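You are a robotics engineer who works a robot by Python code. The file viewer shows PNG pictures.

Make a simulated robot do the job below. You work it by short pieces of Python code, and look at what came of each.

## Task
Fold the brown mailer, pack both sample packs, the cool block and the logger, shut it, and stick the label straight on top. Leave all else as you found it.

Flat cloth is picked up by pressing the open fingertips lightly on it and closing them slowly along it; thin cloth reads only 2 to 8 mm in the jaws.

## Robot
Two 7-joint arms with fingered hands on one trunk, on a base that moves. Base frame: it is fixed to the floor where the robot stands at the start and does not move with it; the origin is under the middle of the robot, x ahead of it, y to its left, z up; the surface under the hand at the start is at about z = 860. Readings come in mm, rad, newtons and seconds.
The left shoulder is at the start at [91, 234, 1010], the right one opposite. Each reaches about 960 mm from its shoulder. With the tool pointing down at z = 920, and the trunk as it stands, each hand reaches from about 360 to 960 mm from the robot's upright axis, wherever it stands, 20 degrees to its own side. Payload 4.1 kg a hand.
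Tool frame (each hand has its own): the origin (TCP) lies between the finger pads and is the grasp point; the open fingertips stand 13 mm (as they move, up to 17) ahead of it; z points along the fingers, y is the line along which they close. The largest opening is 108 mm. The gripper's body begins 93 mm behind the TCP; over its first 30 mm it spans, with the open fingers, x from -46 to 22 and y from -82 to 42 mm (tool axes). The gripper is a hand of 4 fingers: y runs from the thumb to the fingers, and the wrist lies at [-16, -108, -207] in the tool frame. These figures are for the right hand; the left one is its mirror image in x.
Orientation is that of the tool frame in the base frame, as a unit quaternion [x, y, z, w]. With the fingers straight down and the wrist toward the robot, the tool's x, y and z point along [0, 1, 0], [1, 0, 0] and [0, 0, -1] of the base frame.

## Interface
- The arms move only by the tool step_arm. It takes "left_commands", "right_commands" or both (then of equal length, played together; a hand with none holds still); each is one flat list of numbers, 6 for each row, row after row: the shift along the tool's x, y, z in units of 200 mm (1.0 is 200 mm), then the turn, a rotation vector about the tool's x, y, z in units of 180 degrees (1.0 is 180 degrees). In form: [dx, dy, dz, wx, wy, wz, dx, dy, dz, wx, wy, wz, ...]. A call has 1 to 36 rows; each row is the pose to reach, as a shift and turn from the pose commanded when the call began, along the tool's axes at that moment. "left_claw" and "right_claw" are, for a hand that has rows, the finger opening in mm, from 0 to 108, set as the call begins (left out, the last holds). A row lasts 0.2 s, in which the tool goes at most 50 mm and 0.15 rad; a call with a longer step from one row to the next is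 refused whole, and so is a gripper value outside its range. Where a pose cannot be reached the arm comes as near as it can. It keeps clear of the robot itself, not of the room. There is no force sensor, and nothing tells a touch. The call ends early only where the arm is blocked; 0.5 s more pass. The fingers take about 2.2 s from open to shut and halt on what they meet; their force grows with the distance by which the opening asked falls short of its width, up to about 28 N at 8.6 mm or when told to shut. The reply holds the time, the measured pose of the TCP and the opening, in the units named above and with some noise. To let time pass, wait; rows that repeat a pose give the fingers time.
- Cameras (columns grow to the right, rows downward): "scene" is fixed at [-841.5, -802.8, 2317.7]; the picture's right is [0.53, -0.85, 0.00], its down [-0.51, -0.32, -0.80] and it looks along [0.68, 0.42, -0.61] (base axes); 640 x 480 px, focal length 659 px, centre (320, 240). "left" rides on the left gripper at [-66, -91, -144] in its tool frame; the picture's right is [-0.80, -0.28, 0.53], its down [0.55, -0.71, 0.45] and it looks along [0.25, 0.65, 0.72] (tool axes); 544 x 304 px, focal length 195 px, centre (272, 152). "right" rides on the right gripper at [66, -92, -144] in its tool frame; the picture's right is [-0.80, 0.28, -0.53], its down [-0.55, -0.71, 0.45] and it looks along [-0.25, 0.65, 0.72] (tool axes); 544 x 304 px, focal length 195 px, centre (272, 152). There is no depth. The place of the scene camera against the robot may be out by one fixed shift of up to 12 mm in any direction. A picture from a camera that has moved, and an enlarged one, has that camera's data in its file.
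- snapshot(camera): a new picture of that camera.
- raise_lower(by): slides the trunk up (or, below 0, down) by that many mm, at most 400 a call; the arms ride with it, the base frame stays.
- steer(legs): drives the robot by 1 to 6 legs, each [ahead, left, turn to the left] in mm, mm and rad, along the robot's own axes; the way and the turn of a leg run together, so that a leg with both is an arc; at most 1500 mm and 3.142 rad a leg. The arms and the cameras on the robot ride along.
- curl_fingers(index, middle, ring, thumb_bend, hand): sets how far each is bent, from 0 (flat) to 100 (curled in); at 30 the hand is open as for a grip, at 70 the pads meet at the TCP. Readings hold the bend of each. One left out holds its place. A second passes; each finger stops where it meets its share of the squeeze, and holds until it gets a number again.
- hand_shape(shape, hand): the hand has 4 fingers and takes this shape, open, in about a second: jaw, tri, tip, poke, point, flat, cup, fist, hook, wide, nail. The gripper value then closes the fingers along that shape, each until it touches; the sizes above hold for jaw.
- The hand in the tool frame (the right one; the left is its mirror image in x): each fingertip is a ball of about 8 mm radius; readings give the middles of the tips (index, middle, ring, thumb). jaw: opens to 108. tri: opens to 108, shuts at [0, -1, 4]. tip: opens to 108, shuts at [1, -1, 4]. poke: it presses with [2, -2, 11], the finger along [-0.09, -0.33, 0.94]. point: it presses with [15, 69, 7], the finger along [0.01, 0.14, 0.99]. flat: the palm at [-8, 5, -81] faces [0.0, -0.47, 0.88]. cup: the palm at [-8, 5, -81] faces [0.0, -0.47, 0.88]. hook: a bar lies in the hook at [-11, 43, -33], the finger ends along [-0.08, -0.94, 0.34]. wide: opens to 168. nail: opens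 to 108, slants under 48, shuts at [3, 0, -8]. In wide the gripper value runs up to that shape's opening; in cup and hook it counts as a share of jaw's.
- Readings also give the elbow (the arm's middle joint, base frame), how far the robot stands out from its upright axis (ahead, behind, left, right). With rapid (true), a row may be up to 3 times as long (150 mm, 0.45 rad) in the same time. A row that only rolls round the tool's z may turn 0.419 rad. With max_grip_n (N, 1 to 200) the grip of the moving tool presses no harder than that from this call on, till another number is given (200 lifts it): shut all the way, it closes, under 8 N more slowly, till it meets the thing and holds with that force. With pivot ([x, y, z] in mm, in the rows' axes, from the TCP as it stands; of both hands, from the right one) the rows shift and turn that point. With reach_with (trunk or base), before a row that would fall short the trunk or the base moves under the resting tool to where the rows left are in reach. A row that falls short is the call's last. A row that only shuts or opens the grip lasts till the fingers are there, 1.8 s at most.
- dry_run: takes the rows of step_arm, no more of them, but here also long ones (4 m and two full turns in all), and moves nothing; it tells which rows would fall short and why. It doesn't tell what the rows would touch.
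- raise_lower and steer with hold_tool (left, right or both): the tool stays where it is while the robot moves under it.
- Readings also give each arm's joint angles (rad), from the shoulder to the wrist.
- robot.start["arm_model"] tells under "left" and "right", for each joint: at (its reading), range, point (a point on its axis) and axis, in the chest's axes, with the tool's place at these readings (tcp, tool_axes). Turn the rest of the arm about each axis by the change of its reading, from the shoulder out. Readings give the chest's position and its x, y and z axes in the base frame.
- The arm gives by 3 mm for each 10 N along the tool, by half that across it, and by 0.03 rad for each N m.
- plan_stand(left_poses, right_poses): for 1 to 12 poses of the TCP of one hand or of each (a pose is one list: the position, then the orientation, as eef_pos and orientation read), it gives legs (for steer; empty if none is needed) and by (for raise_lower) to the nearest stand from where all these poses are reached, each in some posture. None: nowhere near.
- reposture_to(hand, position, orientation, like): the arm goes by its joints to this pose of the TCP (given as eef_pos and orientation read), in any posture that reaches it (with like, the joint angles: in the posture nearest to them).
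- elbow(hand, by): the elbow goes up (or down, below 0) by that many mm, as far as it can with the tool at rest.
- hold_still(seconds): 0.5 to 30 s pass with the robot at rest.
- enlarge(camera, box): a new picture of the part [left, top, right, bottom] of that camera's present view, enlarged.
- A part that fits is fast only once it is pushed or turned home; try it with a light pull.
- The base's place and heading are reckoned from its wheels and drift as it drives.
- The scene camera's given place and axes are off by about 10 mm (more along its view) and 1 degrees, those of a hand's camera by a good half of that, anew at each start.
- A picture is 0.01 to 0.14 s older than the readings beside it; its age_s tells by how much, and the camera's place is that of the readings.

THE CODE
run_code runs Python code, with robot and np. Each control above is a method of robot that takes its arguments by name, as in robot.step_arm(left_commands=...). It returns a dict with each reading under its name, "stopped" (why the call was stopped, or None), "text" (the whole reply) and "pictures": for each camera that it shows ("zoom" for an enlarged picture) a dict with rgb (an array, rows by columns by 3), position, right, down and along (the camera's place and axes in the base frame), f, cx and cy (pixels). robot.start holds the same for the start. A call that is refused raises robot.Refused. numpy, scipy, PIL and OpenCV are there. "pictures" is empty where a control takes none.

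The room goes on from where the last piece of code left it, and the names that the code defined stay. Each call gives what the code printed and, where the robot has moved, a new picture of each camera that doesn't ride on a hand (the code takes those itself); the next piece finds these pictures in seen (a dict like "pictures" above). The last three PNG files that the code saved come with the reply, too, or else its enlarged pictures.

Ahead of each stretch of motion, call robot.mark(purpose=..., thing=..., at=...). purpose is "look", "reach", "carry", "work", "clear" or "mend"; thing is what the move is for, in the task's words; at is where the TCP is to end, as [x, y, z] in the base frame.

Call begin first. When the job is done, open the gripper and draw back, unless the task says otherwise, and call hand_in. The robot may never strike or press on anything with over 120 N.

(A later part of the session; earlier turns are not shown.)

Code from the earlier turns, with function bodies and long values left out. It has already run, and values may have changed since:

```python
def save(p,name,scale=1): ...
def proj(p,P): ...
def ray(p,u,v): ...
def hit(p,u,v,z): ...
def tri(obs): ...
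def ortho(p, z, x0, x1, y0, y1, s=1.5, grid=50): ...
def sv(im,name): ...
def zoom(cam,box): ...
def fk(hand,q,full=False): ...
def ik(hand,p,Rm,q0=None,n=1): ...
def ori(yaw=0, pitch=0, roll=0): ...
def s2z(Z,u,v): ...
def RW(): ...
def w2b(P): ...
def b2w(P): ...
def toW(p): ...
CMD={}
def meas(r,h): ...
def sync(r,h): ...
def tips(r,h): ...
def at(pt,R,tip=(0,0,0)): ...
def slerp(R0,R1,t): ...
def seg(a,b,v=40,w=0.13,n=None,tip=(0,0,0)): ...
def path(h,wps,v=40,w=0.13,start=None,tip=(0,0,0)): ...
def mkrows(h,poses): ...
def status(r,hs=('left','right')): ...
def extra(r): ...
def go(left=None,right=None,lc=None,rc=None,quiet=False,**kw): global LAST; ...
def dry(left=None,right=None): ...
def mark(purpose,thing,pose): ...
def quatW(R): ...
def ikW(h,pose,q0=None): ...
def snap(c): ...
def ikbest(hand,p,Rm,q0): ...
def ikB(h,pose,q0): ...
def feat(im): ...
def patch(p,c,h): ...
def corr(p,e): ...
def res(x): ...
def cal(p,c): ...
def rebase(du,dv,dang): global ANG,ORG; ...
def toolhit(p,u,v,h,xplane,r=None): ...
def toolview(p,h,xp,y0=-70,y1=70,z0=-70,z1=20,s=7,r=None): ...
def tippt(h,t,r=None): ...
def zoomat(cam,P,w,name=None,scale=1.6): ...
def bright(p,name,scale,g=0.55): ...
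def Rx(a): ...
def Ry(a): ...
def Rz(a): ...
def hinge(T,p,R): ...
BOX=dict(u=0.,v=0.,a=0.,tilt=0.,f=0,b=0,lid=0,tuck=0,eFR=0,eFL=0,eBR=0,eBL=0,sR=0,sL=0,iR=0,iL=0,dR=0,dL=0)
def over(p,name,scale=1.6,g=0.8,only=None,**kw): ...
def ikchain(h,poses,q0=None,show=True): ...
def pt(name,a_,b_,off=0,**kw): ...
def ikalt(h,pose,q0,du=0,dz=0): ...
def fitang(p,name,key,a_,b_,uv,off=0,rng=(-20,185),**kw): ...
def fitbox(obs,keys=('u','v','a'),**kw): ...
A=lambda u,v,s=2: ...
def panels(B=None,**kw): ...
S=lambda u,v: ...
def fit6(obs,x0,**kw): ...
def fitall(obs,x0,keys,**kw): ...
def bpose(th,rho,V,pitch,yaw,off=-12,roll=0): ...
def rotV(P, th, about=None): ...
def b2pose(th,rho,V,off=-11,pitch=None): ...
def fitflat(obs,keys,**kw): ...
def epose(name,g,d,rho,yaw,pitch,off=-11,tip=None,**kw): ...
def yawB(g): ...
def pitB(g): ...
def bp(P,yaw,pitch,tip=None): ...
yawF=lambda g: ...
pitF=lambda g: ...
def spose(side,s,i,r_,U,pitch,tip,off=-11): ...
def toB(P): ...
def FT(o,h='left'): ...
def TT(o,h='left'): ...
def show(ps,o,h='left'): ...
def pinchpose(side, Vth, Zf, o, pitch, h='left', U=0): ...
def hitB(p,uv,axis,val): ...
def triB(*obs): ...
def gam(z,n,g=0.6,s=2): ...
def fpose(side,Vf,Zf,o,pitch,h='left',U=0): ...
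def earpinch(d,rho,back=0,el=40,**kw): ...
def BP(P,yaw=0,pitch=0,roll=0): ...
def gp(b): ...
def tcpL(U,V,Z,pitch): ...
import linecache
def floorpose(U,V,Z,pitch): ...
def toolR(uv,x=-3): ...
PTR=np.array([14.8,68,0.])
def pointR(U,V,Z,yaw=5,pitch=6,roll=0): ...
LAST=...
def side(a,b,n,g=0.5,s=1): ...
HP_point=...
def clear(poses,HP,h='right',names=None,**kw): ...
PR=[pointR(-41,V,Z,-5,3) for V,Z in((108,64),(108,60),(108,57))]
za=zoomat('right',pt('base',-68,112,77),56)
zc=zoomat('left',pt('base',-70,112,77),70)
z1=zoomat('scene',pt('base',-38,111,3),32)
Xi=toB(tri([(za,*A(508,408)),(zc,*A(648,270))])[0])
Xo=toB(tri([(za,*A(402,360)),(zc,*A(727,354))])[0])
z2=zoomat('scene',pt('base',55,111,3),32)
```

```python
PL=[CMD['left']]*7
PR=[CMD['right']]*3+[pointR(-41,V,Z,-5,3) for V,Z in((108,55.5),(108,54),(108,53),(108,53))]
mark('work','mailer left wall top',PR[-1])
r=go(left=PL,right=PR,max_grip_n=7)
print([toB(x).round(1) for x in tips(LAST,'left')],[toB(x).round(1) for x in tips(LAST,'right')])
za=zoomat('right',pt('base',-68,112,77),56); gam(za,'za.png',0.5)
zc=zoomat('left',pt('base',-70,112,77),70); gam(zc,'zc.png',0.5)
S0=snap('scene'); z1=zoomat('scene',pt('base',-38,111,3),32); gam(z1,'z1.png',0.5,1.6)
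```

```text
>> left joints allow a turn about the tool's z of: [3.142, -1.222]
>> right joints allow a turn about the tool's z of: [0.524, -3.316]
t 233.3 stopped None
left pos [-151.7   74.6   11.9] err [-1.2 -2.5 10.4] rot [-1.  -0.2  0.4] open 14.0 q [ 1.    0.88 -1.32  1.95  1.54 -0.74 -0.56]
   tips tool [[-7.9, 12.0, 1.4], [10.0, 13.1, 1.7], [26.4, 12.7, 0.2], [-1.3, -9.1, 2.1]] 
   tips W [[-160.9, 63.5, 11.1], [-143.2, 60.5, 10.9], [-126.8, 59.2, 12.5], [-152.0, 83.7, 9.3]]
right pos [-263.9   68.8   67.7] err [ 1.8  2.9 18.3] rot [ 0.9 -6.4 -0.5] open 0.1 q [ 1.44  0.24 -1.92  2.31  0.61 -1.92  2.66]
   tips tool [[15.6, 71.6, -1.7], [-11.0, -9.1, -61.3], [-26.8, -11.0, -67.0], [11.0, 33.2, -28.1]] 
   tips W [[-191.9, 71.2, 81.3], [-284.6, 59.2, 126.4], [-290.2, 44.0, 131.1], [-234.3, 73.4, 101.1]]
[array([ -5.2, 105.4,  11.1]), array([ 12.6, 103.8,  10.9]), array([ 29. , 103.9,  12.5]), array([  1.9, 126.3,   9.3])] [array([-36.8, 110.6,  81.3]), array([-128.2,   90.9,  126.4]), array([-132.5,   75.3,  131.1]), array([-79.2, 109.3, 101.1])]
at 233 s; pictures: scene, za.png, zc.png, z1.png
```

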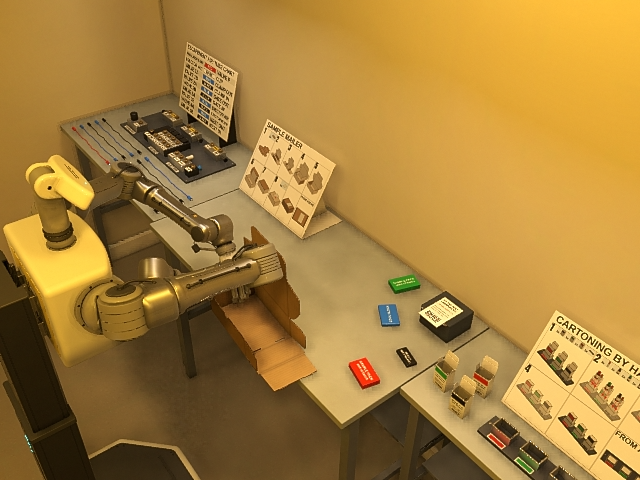

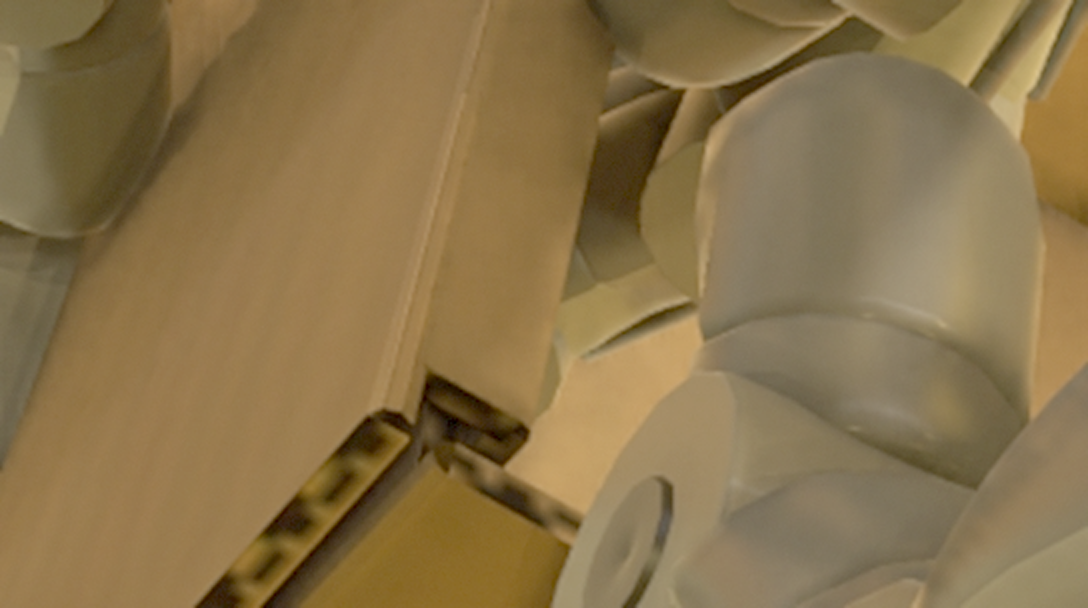

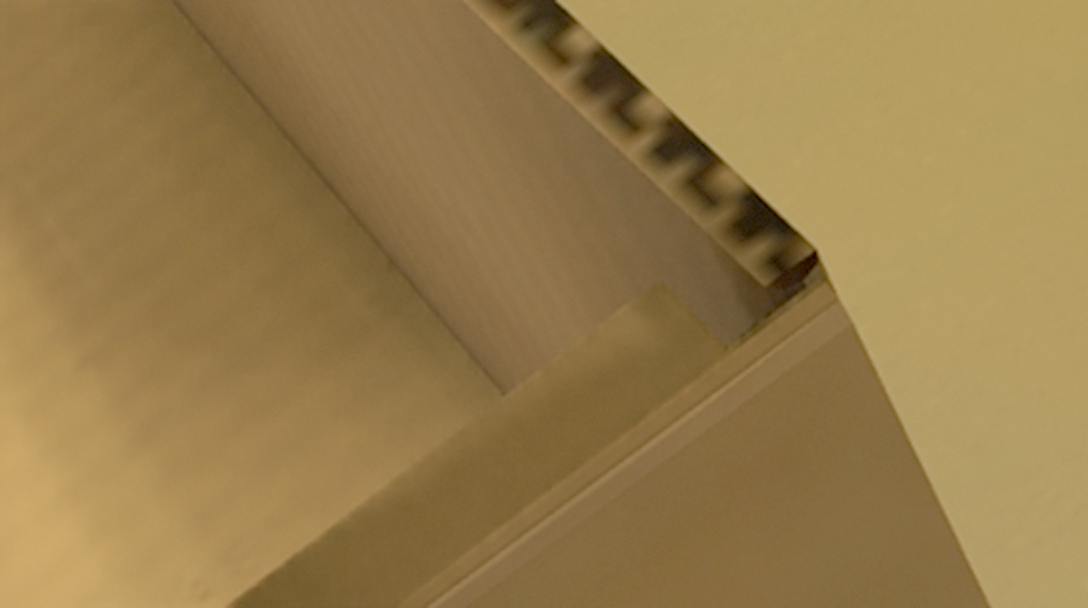

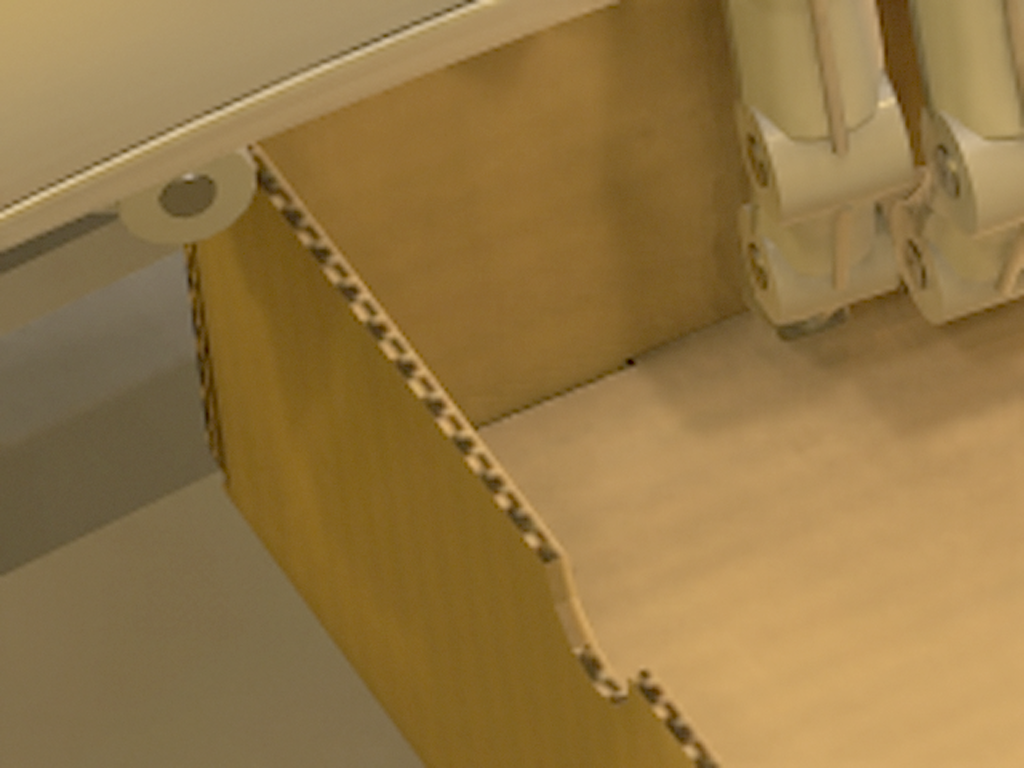

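```python
mark('work','mailer left wall, check that the tabs hold',CMD['left'])
PL=[CMD['left']]*8
PR=[pointR(-41,108,51,-5,3)]*4+[pointR(-41,V,Z,-5,3) for V,Z in((109,64),(110,78),(110,92),(108,102))]
r=go(left=PL,right=PR,lc=30,max_grip_n=200)
print([toB(x).round(1) for x in tips(LAST,'left')],[toB(x).round(1) for x in tips(LAST,'right')])
za=zoomat('right',pt('base',-68,112,77),56); gam(za,'za.png',0.5)
zc=zoomat('left',pt('base',-70,112,77),70); gam(zc,'zc.png',0.5)
S0=snap('scene'); z1=zoomat('scene',pt('base',0,111,10),56); gam(z1,'z1.png',0.5,1.6)
```

```text
>> left joints allow a turn about the tool's z of: [2.967, -1.047]
>> right joints allow a turn about the tool's z of: [0.349, -3.84]
t 235.4 stopped None
left pos [-149.2   74.8   14.3] err [ 1.3 -2.4 12.8] rot [-0.9 -0.2  0.3] open 48.0 q [ 1.01  0.89 -1.32  1.97  1.52 -0.75 -0.54]
   tips tool [[-10.0, 39.7, 4.7], [9.3, 28.3, 5.4], [27.0, 23.0, 0.1], [2.7, -30.0, 3.0]] 
   tips W [[-163.5, 36.2, 11.5], [-143.1, 45.4, 10.4], [-124.9, 49.0, 15.5], [-143.2, 104.1, 9.8]]
right pos [-266.2   65.9   99.3] err [-0.5  0.   0.9] rot [-0.3  0.2 -0.1] open 103.5 q [ 1.49  0.3  -1.79  2.38  0.77 -1.88  2.58]
   tips tool [[13.8, 58.2, 3.0], [-11.3, -7.3, -61.8], [-26.8, -11.0, -67.0], [11.0, 33.2, -28.1]] 
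   tips W [[-206.4, 69.6, 99.1], [-278.3, 56.9, 160.7], [-284.8, 42.3, 165.8], [-233.0, 71.5, 129.0]]
[array([-5.6, 78. , 11.5]), array([14. , 88.8, 10.4]), array([31.8, 93.9, 15.5]), array([  9. , 147.3,   9.8])] [array([-51.1, 107.8,  99.1]), array([-121.7,   89.2,  160.7]), array([-127. ,   74.1,  165.8]), array([-77.8, 107.5, 129. ])]
at 236 s; pictures: scene, za.png, zc.png, z1.png
```

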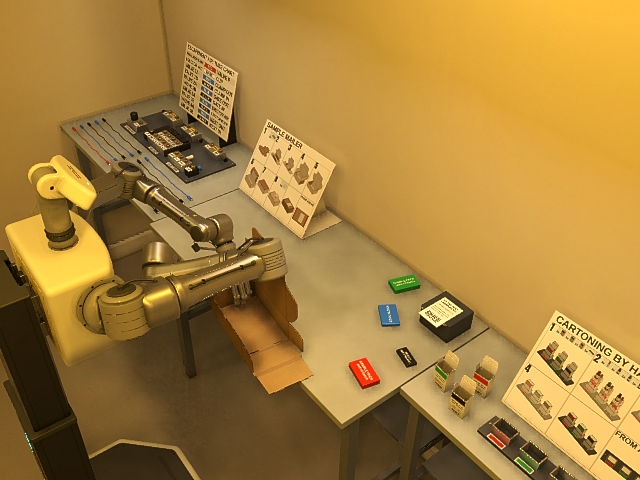

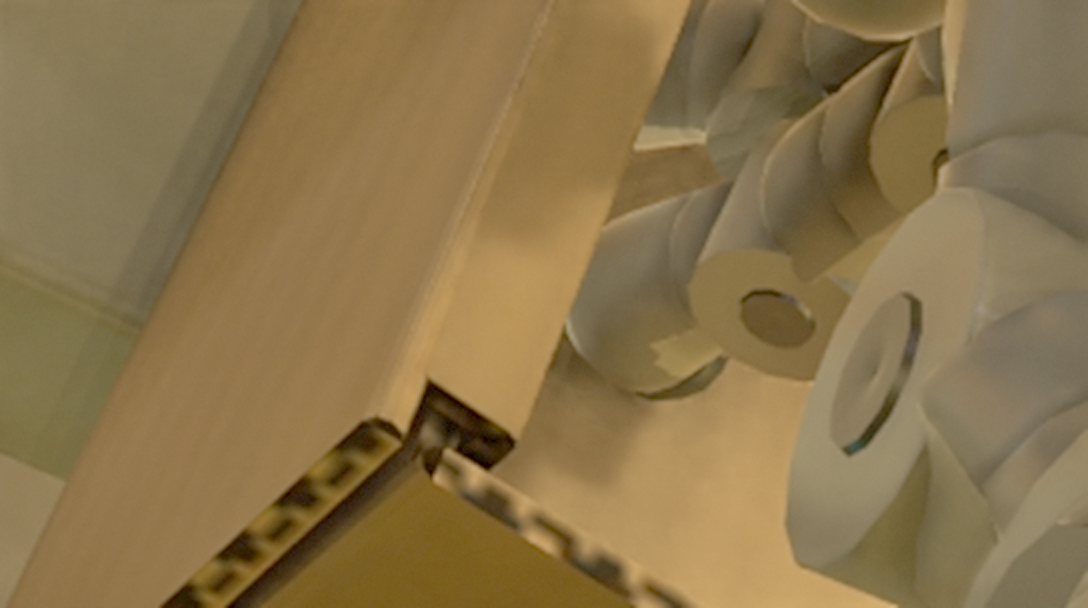

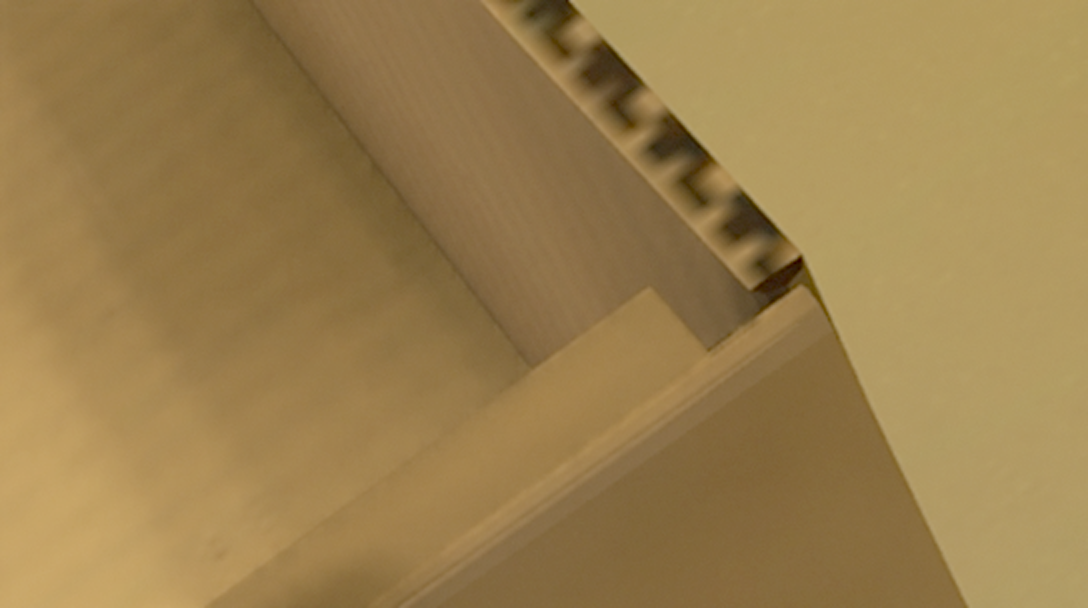

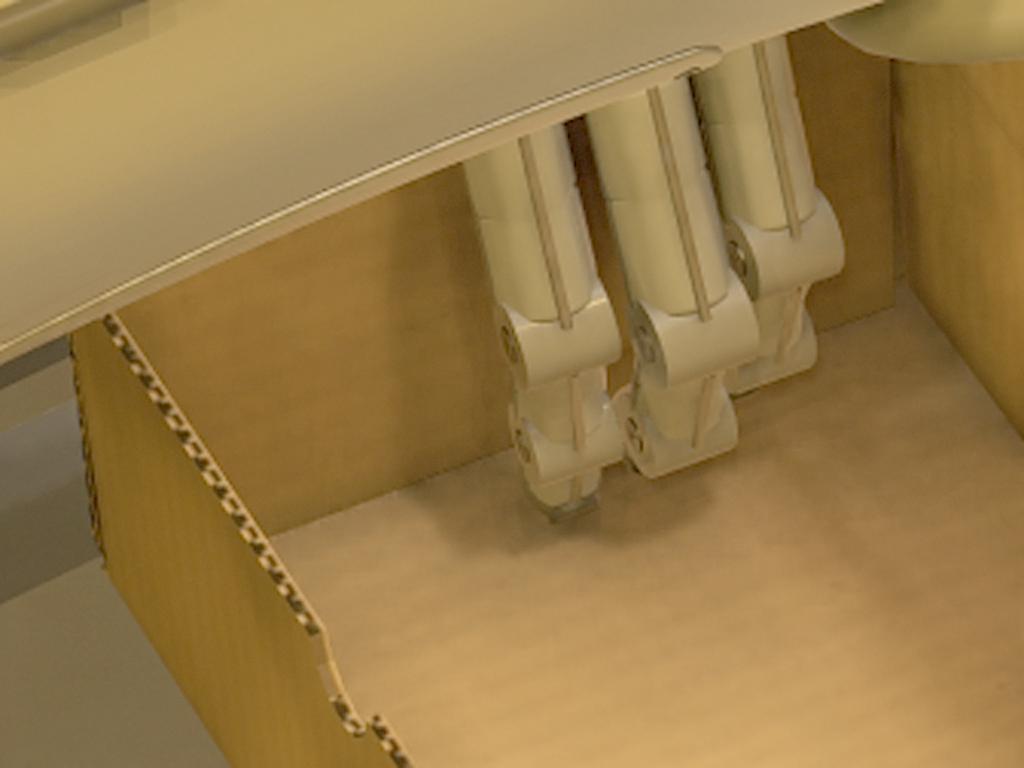

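```python
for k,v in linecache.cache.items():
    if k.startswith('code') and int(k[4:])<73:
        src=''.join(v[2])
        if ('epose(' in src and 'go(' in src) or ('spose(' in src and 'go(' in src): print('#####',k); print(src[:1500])
S0=snap('scene'); zs=zoomat('scene',pt('base',0,-60,40),150); over(zs,'o1.png',1.6)
pl=cal(snap('left'),'left'); over(pl,'o2.png',2,g=0.6)
```

```text
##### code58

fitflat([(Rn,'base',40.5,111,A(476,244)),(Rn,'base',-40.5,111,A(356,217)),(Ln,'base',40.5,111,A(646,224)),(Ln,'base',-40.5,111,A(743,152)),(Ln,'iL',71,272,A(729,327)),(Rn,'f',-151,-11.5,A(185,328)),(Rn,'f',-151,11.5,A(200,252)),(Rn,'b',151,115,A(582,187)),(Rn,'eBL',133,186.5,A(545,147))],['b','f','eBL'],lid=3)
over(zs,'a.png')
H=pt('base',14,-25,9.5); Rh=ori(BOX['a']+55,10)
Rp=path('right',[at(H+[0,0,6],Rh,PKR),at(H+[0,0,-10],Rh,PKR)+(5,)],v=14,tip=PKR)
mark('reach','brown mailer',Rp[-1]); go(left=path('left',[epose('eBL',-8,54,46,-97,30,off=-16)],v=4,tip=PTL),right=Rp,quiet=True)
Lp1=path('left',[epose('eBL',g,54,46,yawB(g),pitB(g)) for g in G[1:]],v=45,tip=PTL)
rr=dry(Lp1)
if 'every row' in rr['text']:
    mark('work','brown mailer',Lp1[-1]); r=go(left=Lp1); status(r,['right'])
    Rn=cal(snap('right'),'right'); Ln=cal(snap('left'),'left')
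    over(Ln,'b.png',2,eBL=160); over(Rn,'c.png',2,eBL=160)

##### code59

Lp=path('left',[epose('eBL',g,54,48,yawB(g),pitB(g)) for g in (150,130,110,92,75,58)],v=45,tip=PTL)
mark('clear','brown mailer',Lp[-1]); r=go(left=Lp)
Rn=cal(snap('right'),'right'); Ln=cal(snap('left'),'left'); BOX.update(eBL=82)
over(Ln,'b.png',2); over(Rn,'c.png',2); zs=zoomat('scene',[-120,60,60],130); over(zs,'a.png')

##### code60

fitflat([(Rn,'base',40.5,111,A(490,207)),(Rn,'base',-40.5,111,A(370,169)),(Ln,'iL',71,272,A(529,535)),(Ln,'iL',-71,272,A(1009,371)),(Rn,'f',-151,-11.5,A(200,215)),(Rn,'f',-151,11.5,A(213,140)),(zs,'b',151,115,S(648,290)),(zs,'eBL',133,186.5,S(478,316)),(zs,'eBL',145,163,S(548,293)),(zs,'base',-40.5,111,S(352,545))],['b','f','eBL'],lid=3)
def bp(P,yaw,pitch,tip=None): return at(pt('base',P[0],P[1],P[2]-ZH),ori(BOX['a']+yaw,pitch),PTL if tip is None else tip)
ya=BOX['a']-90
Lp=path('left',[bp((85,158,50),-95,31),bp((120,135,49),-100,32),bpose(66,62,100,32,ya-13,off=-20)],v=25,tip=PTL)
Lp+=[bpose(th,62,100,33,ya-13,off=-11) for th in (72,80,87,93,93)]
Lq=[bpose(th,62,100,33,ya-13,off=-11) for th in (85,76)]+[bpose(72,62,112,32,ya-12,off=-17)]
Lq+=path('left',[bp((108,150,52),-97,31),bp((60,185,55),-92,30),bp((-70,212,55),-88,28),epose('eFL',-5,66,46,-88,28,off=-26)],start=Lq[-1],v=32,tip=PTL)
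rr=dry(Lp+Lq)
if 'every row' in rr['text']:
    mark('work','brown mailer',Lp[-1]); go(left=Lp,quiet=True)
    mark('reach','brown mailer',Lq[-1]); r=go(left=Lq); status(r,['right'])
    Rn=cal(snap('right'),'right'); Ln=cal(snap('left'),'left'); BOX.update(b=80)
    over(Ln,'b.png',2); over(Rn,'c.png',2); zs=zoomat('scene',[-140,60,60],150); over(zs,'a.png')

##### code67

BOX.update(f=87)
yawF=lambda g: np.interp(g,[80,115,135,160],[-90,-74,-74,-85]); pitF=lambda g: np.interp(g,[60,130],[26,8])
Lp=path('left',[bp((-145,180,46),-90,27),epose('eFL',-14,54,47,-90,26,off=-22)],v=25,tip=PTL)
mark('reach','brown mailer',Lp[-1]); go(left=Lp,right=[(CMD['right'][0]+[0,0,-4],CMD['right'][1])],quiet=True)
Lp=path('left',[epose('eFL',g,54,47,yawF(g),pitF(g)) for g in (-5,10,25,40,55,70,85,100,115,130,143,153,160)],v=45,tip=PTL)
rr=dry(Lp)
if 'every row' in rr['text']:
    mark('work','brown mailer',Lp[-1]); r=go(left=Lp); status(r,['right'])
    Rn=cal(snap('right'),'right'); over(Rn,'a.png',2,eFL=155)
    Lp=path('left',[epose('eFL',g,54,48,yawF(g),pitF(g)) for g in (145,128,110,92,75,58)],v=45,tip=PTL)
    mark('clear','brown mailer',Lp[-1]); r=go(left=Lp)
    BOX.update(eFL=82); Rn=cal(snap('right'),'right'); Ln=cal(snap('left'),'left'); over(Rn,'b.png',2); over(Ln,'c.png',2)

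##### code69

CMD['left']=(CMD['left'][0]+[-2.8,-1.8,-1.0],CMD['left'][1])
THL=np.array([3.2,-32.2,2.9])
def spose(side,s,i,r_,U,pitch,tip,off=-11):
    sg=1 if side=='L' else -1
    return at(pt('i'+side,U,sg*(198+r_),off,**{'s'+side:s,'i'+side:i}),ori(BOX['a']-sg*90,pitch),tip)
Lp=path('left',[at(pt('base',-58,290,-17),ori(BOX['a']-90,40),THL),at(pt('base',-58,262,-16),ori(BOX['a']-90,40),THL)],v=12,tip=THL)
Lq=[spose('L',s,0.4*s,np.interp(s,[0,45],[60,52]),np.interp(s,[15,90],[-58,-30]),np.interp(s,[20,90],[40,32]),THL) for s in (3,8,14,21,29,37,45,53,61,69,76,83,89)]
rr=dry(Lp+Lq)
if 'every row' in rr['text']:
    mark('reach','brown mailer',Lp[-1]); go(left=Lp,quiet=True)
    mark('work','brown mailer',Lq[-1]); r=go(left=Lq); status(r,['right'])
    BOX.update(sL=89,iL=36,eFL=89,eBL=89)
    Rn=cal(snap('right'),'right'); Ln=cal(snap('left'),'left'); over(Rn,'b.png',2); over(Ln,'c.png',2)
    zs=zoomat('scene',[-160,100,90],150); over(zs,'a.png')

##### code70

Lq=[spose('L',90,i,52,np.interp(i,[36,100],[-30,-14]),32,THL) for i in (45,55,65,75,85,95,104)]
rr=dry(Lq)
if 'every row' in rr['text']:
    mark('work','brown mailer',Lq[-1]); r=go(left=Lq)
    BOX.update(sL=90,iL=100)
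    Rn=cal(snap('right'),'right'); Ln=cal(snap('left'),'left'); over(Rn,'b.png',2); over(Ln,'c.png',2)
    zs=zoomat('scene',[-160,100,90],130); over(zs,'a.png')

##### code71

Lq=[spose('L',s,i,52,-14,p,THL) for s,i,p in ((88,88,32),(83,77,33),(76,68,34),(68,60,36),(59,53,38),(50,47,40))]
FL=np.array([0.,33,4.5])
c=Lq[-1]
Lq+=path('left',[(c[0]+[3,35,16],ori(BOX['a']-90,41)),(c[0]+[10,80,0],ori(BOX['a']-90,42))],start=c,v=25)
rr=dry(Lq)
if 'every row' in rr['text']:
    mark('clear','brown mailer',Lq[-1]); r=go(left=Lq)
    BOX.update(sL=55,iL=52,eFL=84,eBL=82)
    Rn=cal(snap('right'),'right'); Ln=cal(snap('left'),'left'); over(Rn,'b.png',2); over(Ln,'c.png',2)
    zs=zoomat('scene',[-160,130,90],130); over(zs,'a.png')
at 236 s; pictures: o1.png, o2.png
```

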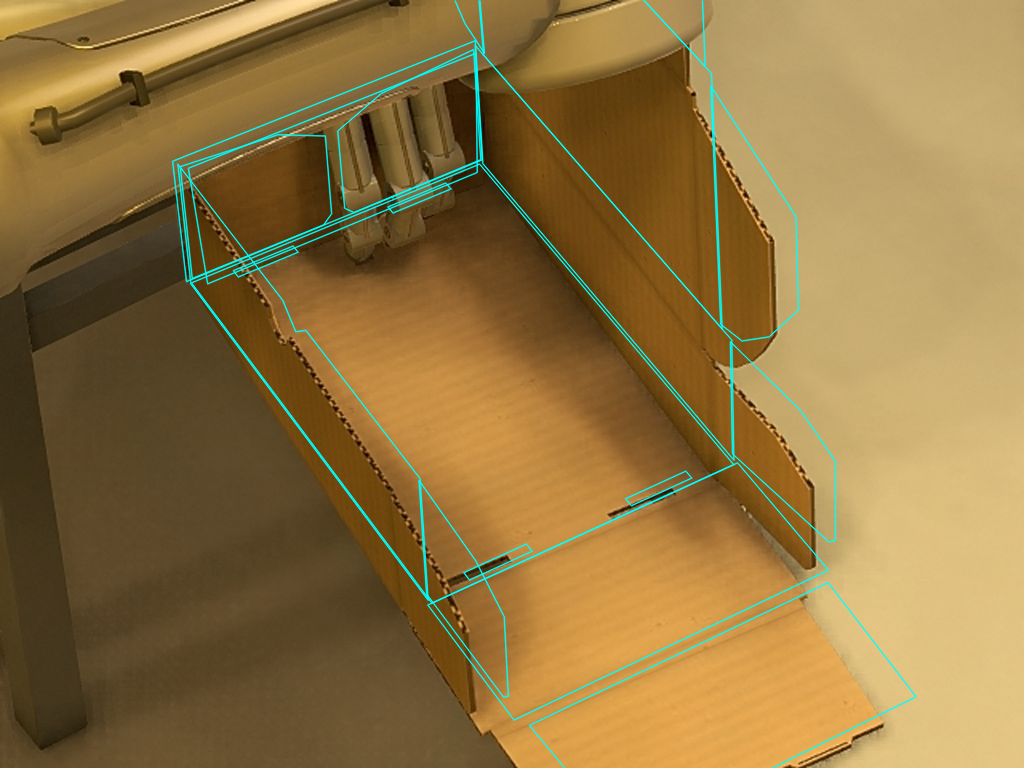

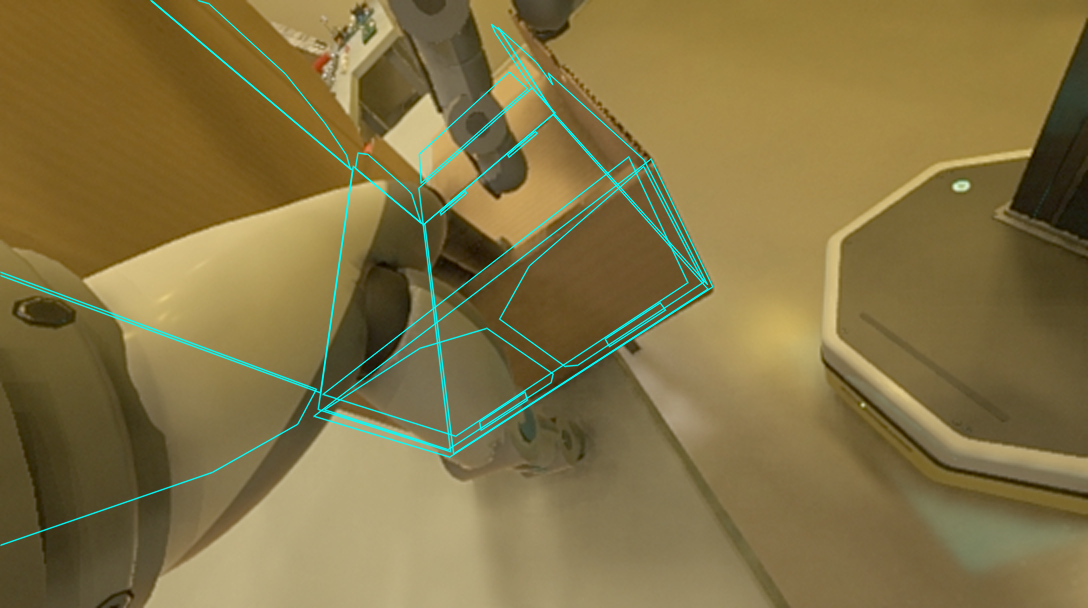

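```python
obs=[(zs,'base',56,-111,S(673,490)),(zs,'base',25,-111,S(610,515)),(zs,'base',-25,-111,S(508,558)),(zs,'sR',78,-192,S(806,597)),(zs,'iR',71,-272,S(884,726)),(zs,'sR',-78,-192,S(482,733)),
     (zs,'b',151,-115,S(722,368)),(zs,'lid',301,-107,S(690,84)),(zs,'eBR',133,-186.5,S(813,487)),(zs,'eFR',-133,-186.5,S(467,636)),(zs,'f',-151,-11.5,S(290,341)),
     (pl,'base',-78,118,A(713,290)),(zc,'sL',-78,192,A(815,305)),(za,'sL',-78,192,A(375,420))]
d=fitbox(obs,keys=('u','v','a','f','b','lid','eBR','eFR')); BOX.update(d)
ub=Rz(BOX['a'])@np.array([1,0,0.]); vb=Rz(BOX['a'])@np.array([0,1,0.])
print(toB(CMD['left'][0]),[toB(x).round(1) for x in tips(LAST,'left')],toB(CMD['right'][0]+CMD['right'][1]@PTR))
def eR(name,g,d=54,rho=46,off=-11):
    if name=='eBR': return epose(name,g,d,rho,-yawB(g),pitB(g),off,PTR)
    return epose(name,g,d,rho,-yawF(g),pitF(g),off,PTR)
wpR=[pointR(-42,82,104,0,-6),pointR(-18,36,100,9,-15),pointR(6,-22,98,29,-9),pointR(6,-85,100,54,6),pointR(18,-150,98,76,20),pointR(58,-205,84,90,28),pointR(100,-196,62,97,30),eR('eBR',-14,off=-14)]
PR=path('right',wpR,v=48,w=0.145); print(len(PR))
print(clear(PR,HP_point))
GB=(-5,10,25,40,55,70,85,100,115,130,143,153,161)
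PE=path('right',[eR('eBR',g) for g in GB],start=PR[-1],v=45,tip=PTR); print(len(PE))
for g in GB[::2]+(161,): print(g,clear([eR('eBR',g)],HP_point,eBR=g))
d=dry(right=PR+PE)
```

```text
{'u': np.float64(-170.6), 'v': np.float64(-44.8), 'a': np.float64(-7.7), 'f': np.float64(87.8), 'b': np.float64(88.4), 'lid': np.float64(3.7), 'eBR': np.float64(-6.2), 'eFR': np.float64(-0.9)} res [0.4 0.6 0.3 1.9 0.7 1.4 4.2 4.1 0.2 1.7 2.  1.  2.9 3.6]
[  3.48179739 123.48042086   1.5       ] [array([-3.9, 81.2, 11.5]), array([15.1, 93. , 10.4]), array([32.7, 99. , 15.5]), array([  7.1, 151.2,   9.8])] [-40.75745049 109.30788006 102.        ]
20
{'eFL': (24.4, 0, 0), 'sL': (22.6, 0, 0), 'iL': (18.0, 0, 0), 'eBR': (6.4, 18, 0), 'dR': (24.7, 13, 5)}
17
-5 {'eBR': (0.3, 0, 0)}
25 {'eBR': (0.3, 0, 0)}
55 {'eBR': (0.4, 0, 0)}
85 {'eBR': (0.4, 0, 0)}
115 {'eBR': (0.5, 0, 0)}
143 {'eBR': (0.5, 0, 0)}
161 {'b': (19.5, 0, 0), 'eBR': (0.5, 0, 0)}
161 {'b': (19.5, 0, 0), 'eBR': (0.5, 0, 0)}
dry: every row is in reach
right fingertips at the last pose, as now bent (base frame): [[302.0, 62.0, 910.0], [220.0, 33.0, 958.0], [216.0, 16.0, 963.0], [265.0, 57.0, 933.0]]
at 236 s; pictures: scene
```

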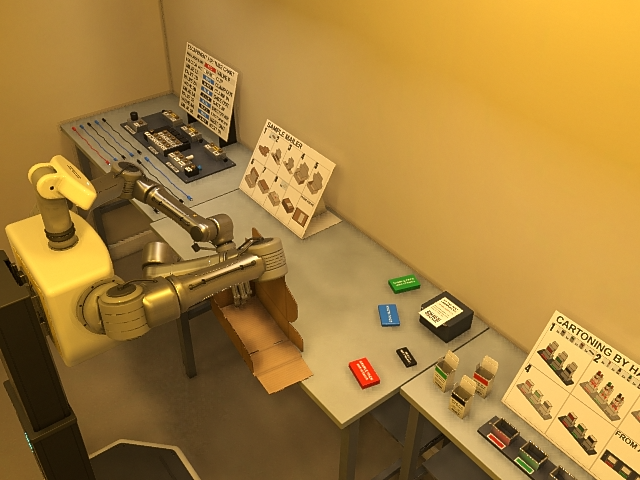

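```python
cl=CMD['left']
PLa=[(cl[0]+[0,0,10],cl[1]),(cl[0]+[0,0,22],cl[1])]
mark('reach','mailer back-right ear',PR[-1])
r=go(left=PLa,right=PR[:7],quiet=True)
PLb=path('left',[tcpL(9,104,26,0)],v=8)+[tcpL(10,101,24,0)]*5+[tcpL(10,101,Z,0) for Z in (17,10,5,2.5)]
r=go(left=PLb,right=PR[7:],lc=108)
print([toB(x).round(1) for x in tips(LAST,'left')],[toB(x).round(1) for x in tips(LAST,'right')])
pl=cal(snap('left'),'left'); pr=cal(snap('right'),'right')
over(pl,'o2.png',2,g=0.6); over(pr,'o3.png',2,g=0.7)
```

```text
>> left joints allow a turn about the tool's z of: [3.142, -2.094]
>> right joints allow a turn about the tool's z of: [1.222, -1.047]
>> left joints allow a turn about the tool's z of: [2.967, -2.269]
>> right joints allow a turn about the tool's z of: [4.014, -6.283]
t 242.3 stopped None
left pos [-146.9   51.8   13.4] err [ 0.2 -2.2 10.9] rot [-2.8 -0.1 -0.3] open 104.9 q [ 1.02  0.82 -1.32  1.93  1.52 -0.77 -0.54]
   tips tool [[-8.5, 61.9, 3.7], [9.1, 61.0, 4.0], [27.4, 62.7, 1.3], [6.7, -60.7, 2.2]] 
   tips W [[-163.9, -8.4, 12.6], [-146.4, -10.0, 12.4], [-128.5, -14.1, 15.3], [-131.9, 110.8, 8.4]]
right pos [ -71.7 -279.5   13.3] err [ 1.6 -0.6 -0.4] rot [-0.   0.1 -0.1] open 103.5 q [ 0.92  1.   -1.6   1.   -0.08  1.23  0.92]
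   tips tool [[15.4, 66.9, 0.1], [-11.3, -7.3, -61.8], [-26.8, -11.0, -67.0], [11.0, 33.2, -28.1]] 
   tips W [[-87.3, -221.6, 46.7], [-60.2, -316.7, 63.2], [-44.7, -322.5, 65.8], [-82.7, -264.9, 54.2]]
[array([ 1.7, 36.9, 12.6]), array([19.3, 37.7, 12.4]), array([37.6, 36. , 15.3]), array([ 17.5, 159.4,   8.4])] [array([ 106.2, -164.1,   46.7]), array([ 145.8, -254.7,   63.2]), array([ 161.9, -258.3,   65.8]), array([ 116.5, -206.3,   54.2])]
at 242 s; pictures: scene, o2.png, o3.png
```

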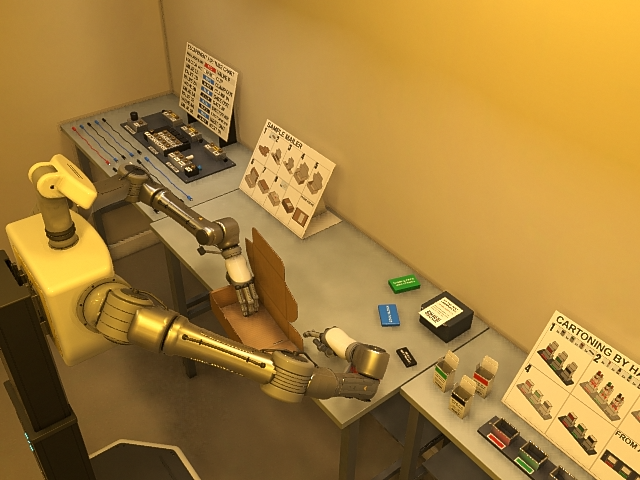

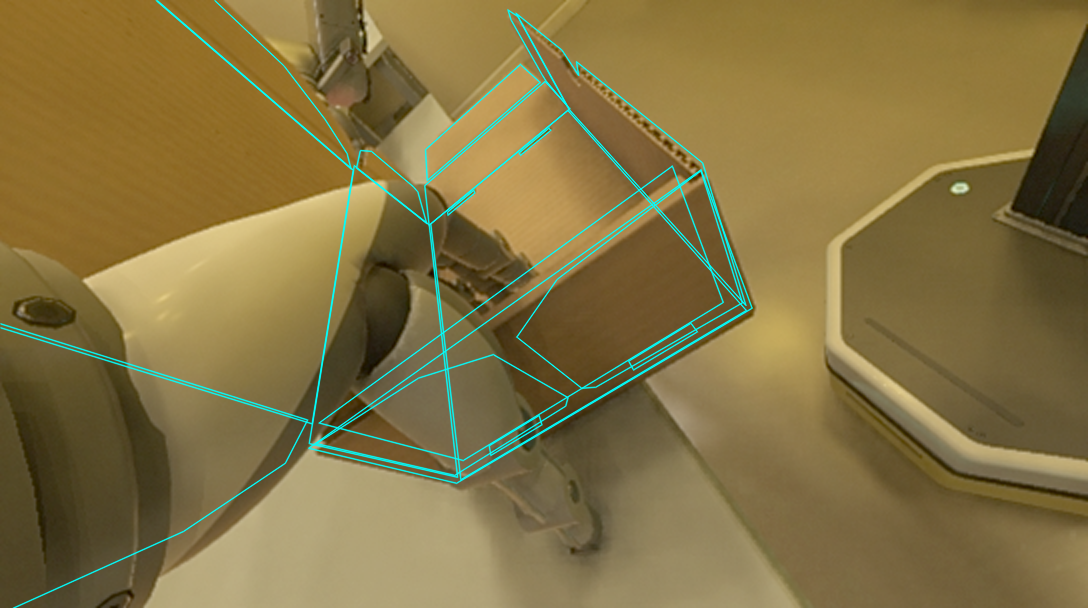

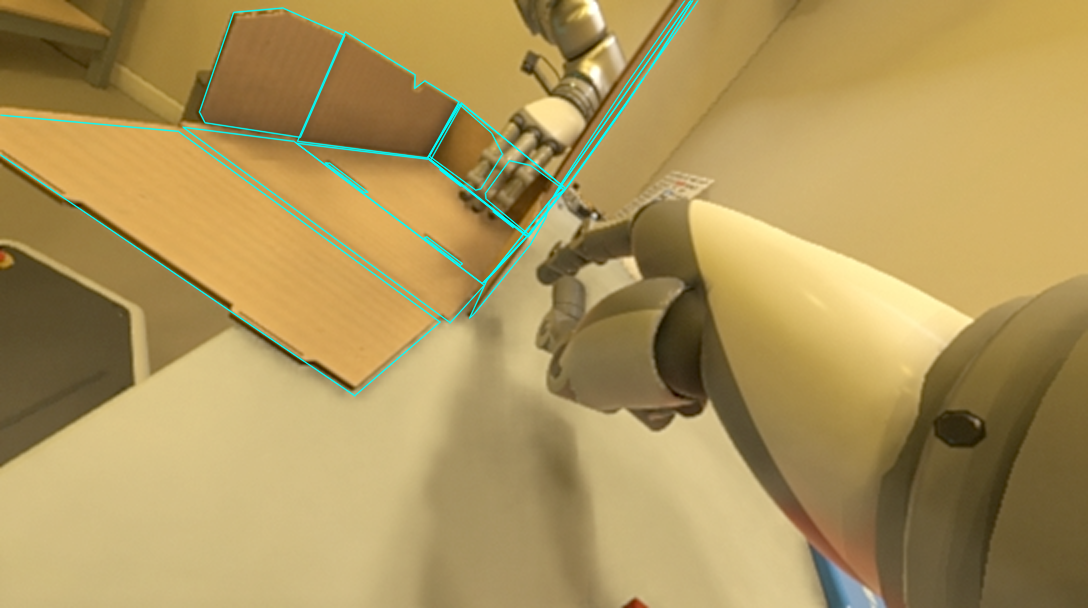

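```python
cl=CMD['left']; ftip=cl[0]+cl[1]@FT(108)
PL=[at(ftip,ori(BOX['a']-90,-2.5),FT(108))]
PE=path('right',[eR('eBR',g) for g in GB],v=45,tip=PTR)
mark('work','mailer back-right ear',PE[-1])
r=go(left=PL,right=PE,quiet=True); print([toB(x).round(1) for x in tips(LAST,'right')][0],[toB(x).round(1) for x in tips(LAST,'left')])
pr0=cal(snap('right'),'right'); over(pr0,'o1.png',2,g=0.7,eBR=160)
PB=path('right',[eR('eBR',g,rho=48) for g in (146,128,110,92,75,58)],v=45,tip=PTR)
mark('clear','mailer back-right ear',PB[-1])
r=go(right=PB)
BOX.update(eBR=84)
pl=cal(snap('left'),'left'); pr=cal(snap('right'),'right')
over(pl,'o2.png',2,g=0.6); over(pr,'o3.png',2,g=0.7)
```

```text
>> left joints allow a turn about the tool's z of: [2.967, -2.094]
>> right joints allow a turn about the tool's z of: [1.047, -1.396]
[ 46.3 -70.1  48.8] [array([ 2. , 37.7, 10.3]), array([20.5, 37.4, 11.2]), array([37.9, 37. , 13. ]), array([ 17.2, 160.3,  11.2])]
>> right joints allow a turn about the tool's z of: [3.316, -6.283]
t 250.4 stopped None
right pos [-155.2 -264.    20.9] err [ 0.7 -0.9  1.3] rot [-0.2  0.2 -0. ] open 0.0 q [ 0.71  1.31 -1.48  1.67  0.02  0.63  0.86]
   tips tool [[15.0, 68.1, -0.1], [-11.3, -7.3, -61.8], [-26.8, -11.0, -67.0], [11.0, 33.2, -28.1]] 
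   tips W [[-152.8, -202.0, 52.8], [-154.0, -301.0, 72.1], [-140.7, -310.8, 75.0], [-161.1, -245.3, 61.3]]
at 250 s; pictures: scene, o1.png, o2.png, o3.png
```

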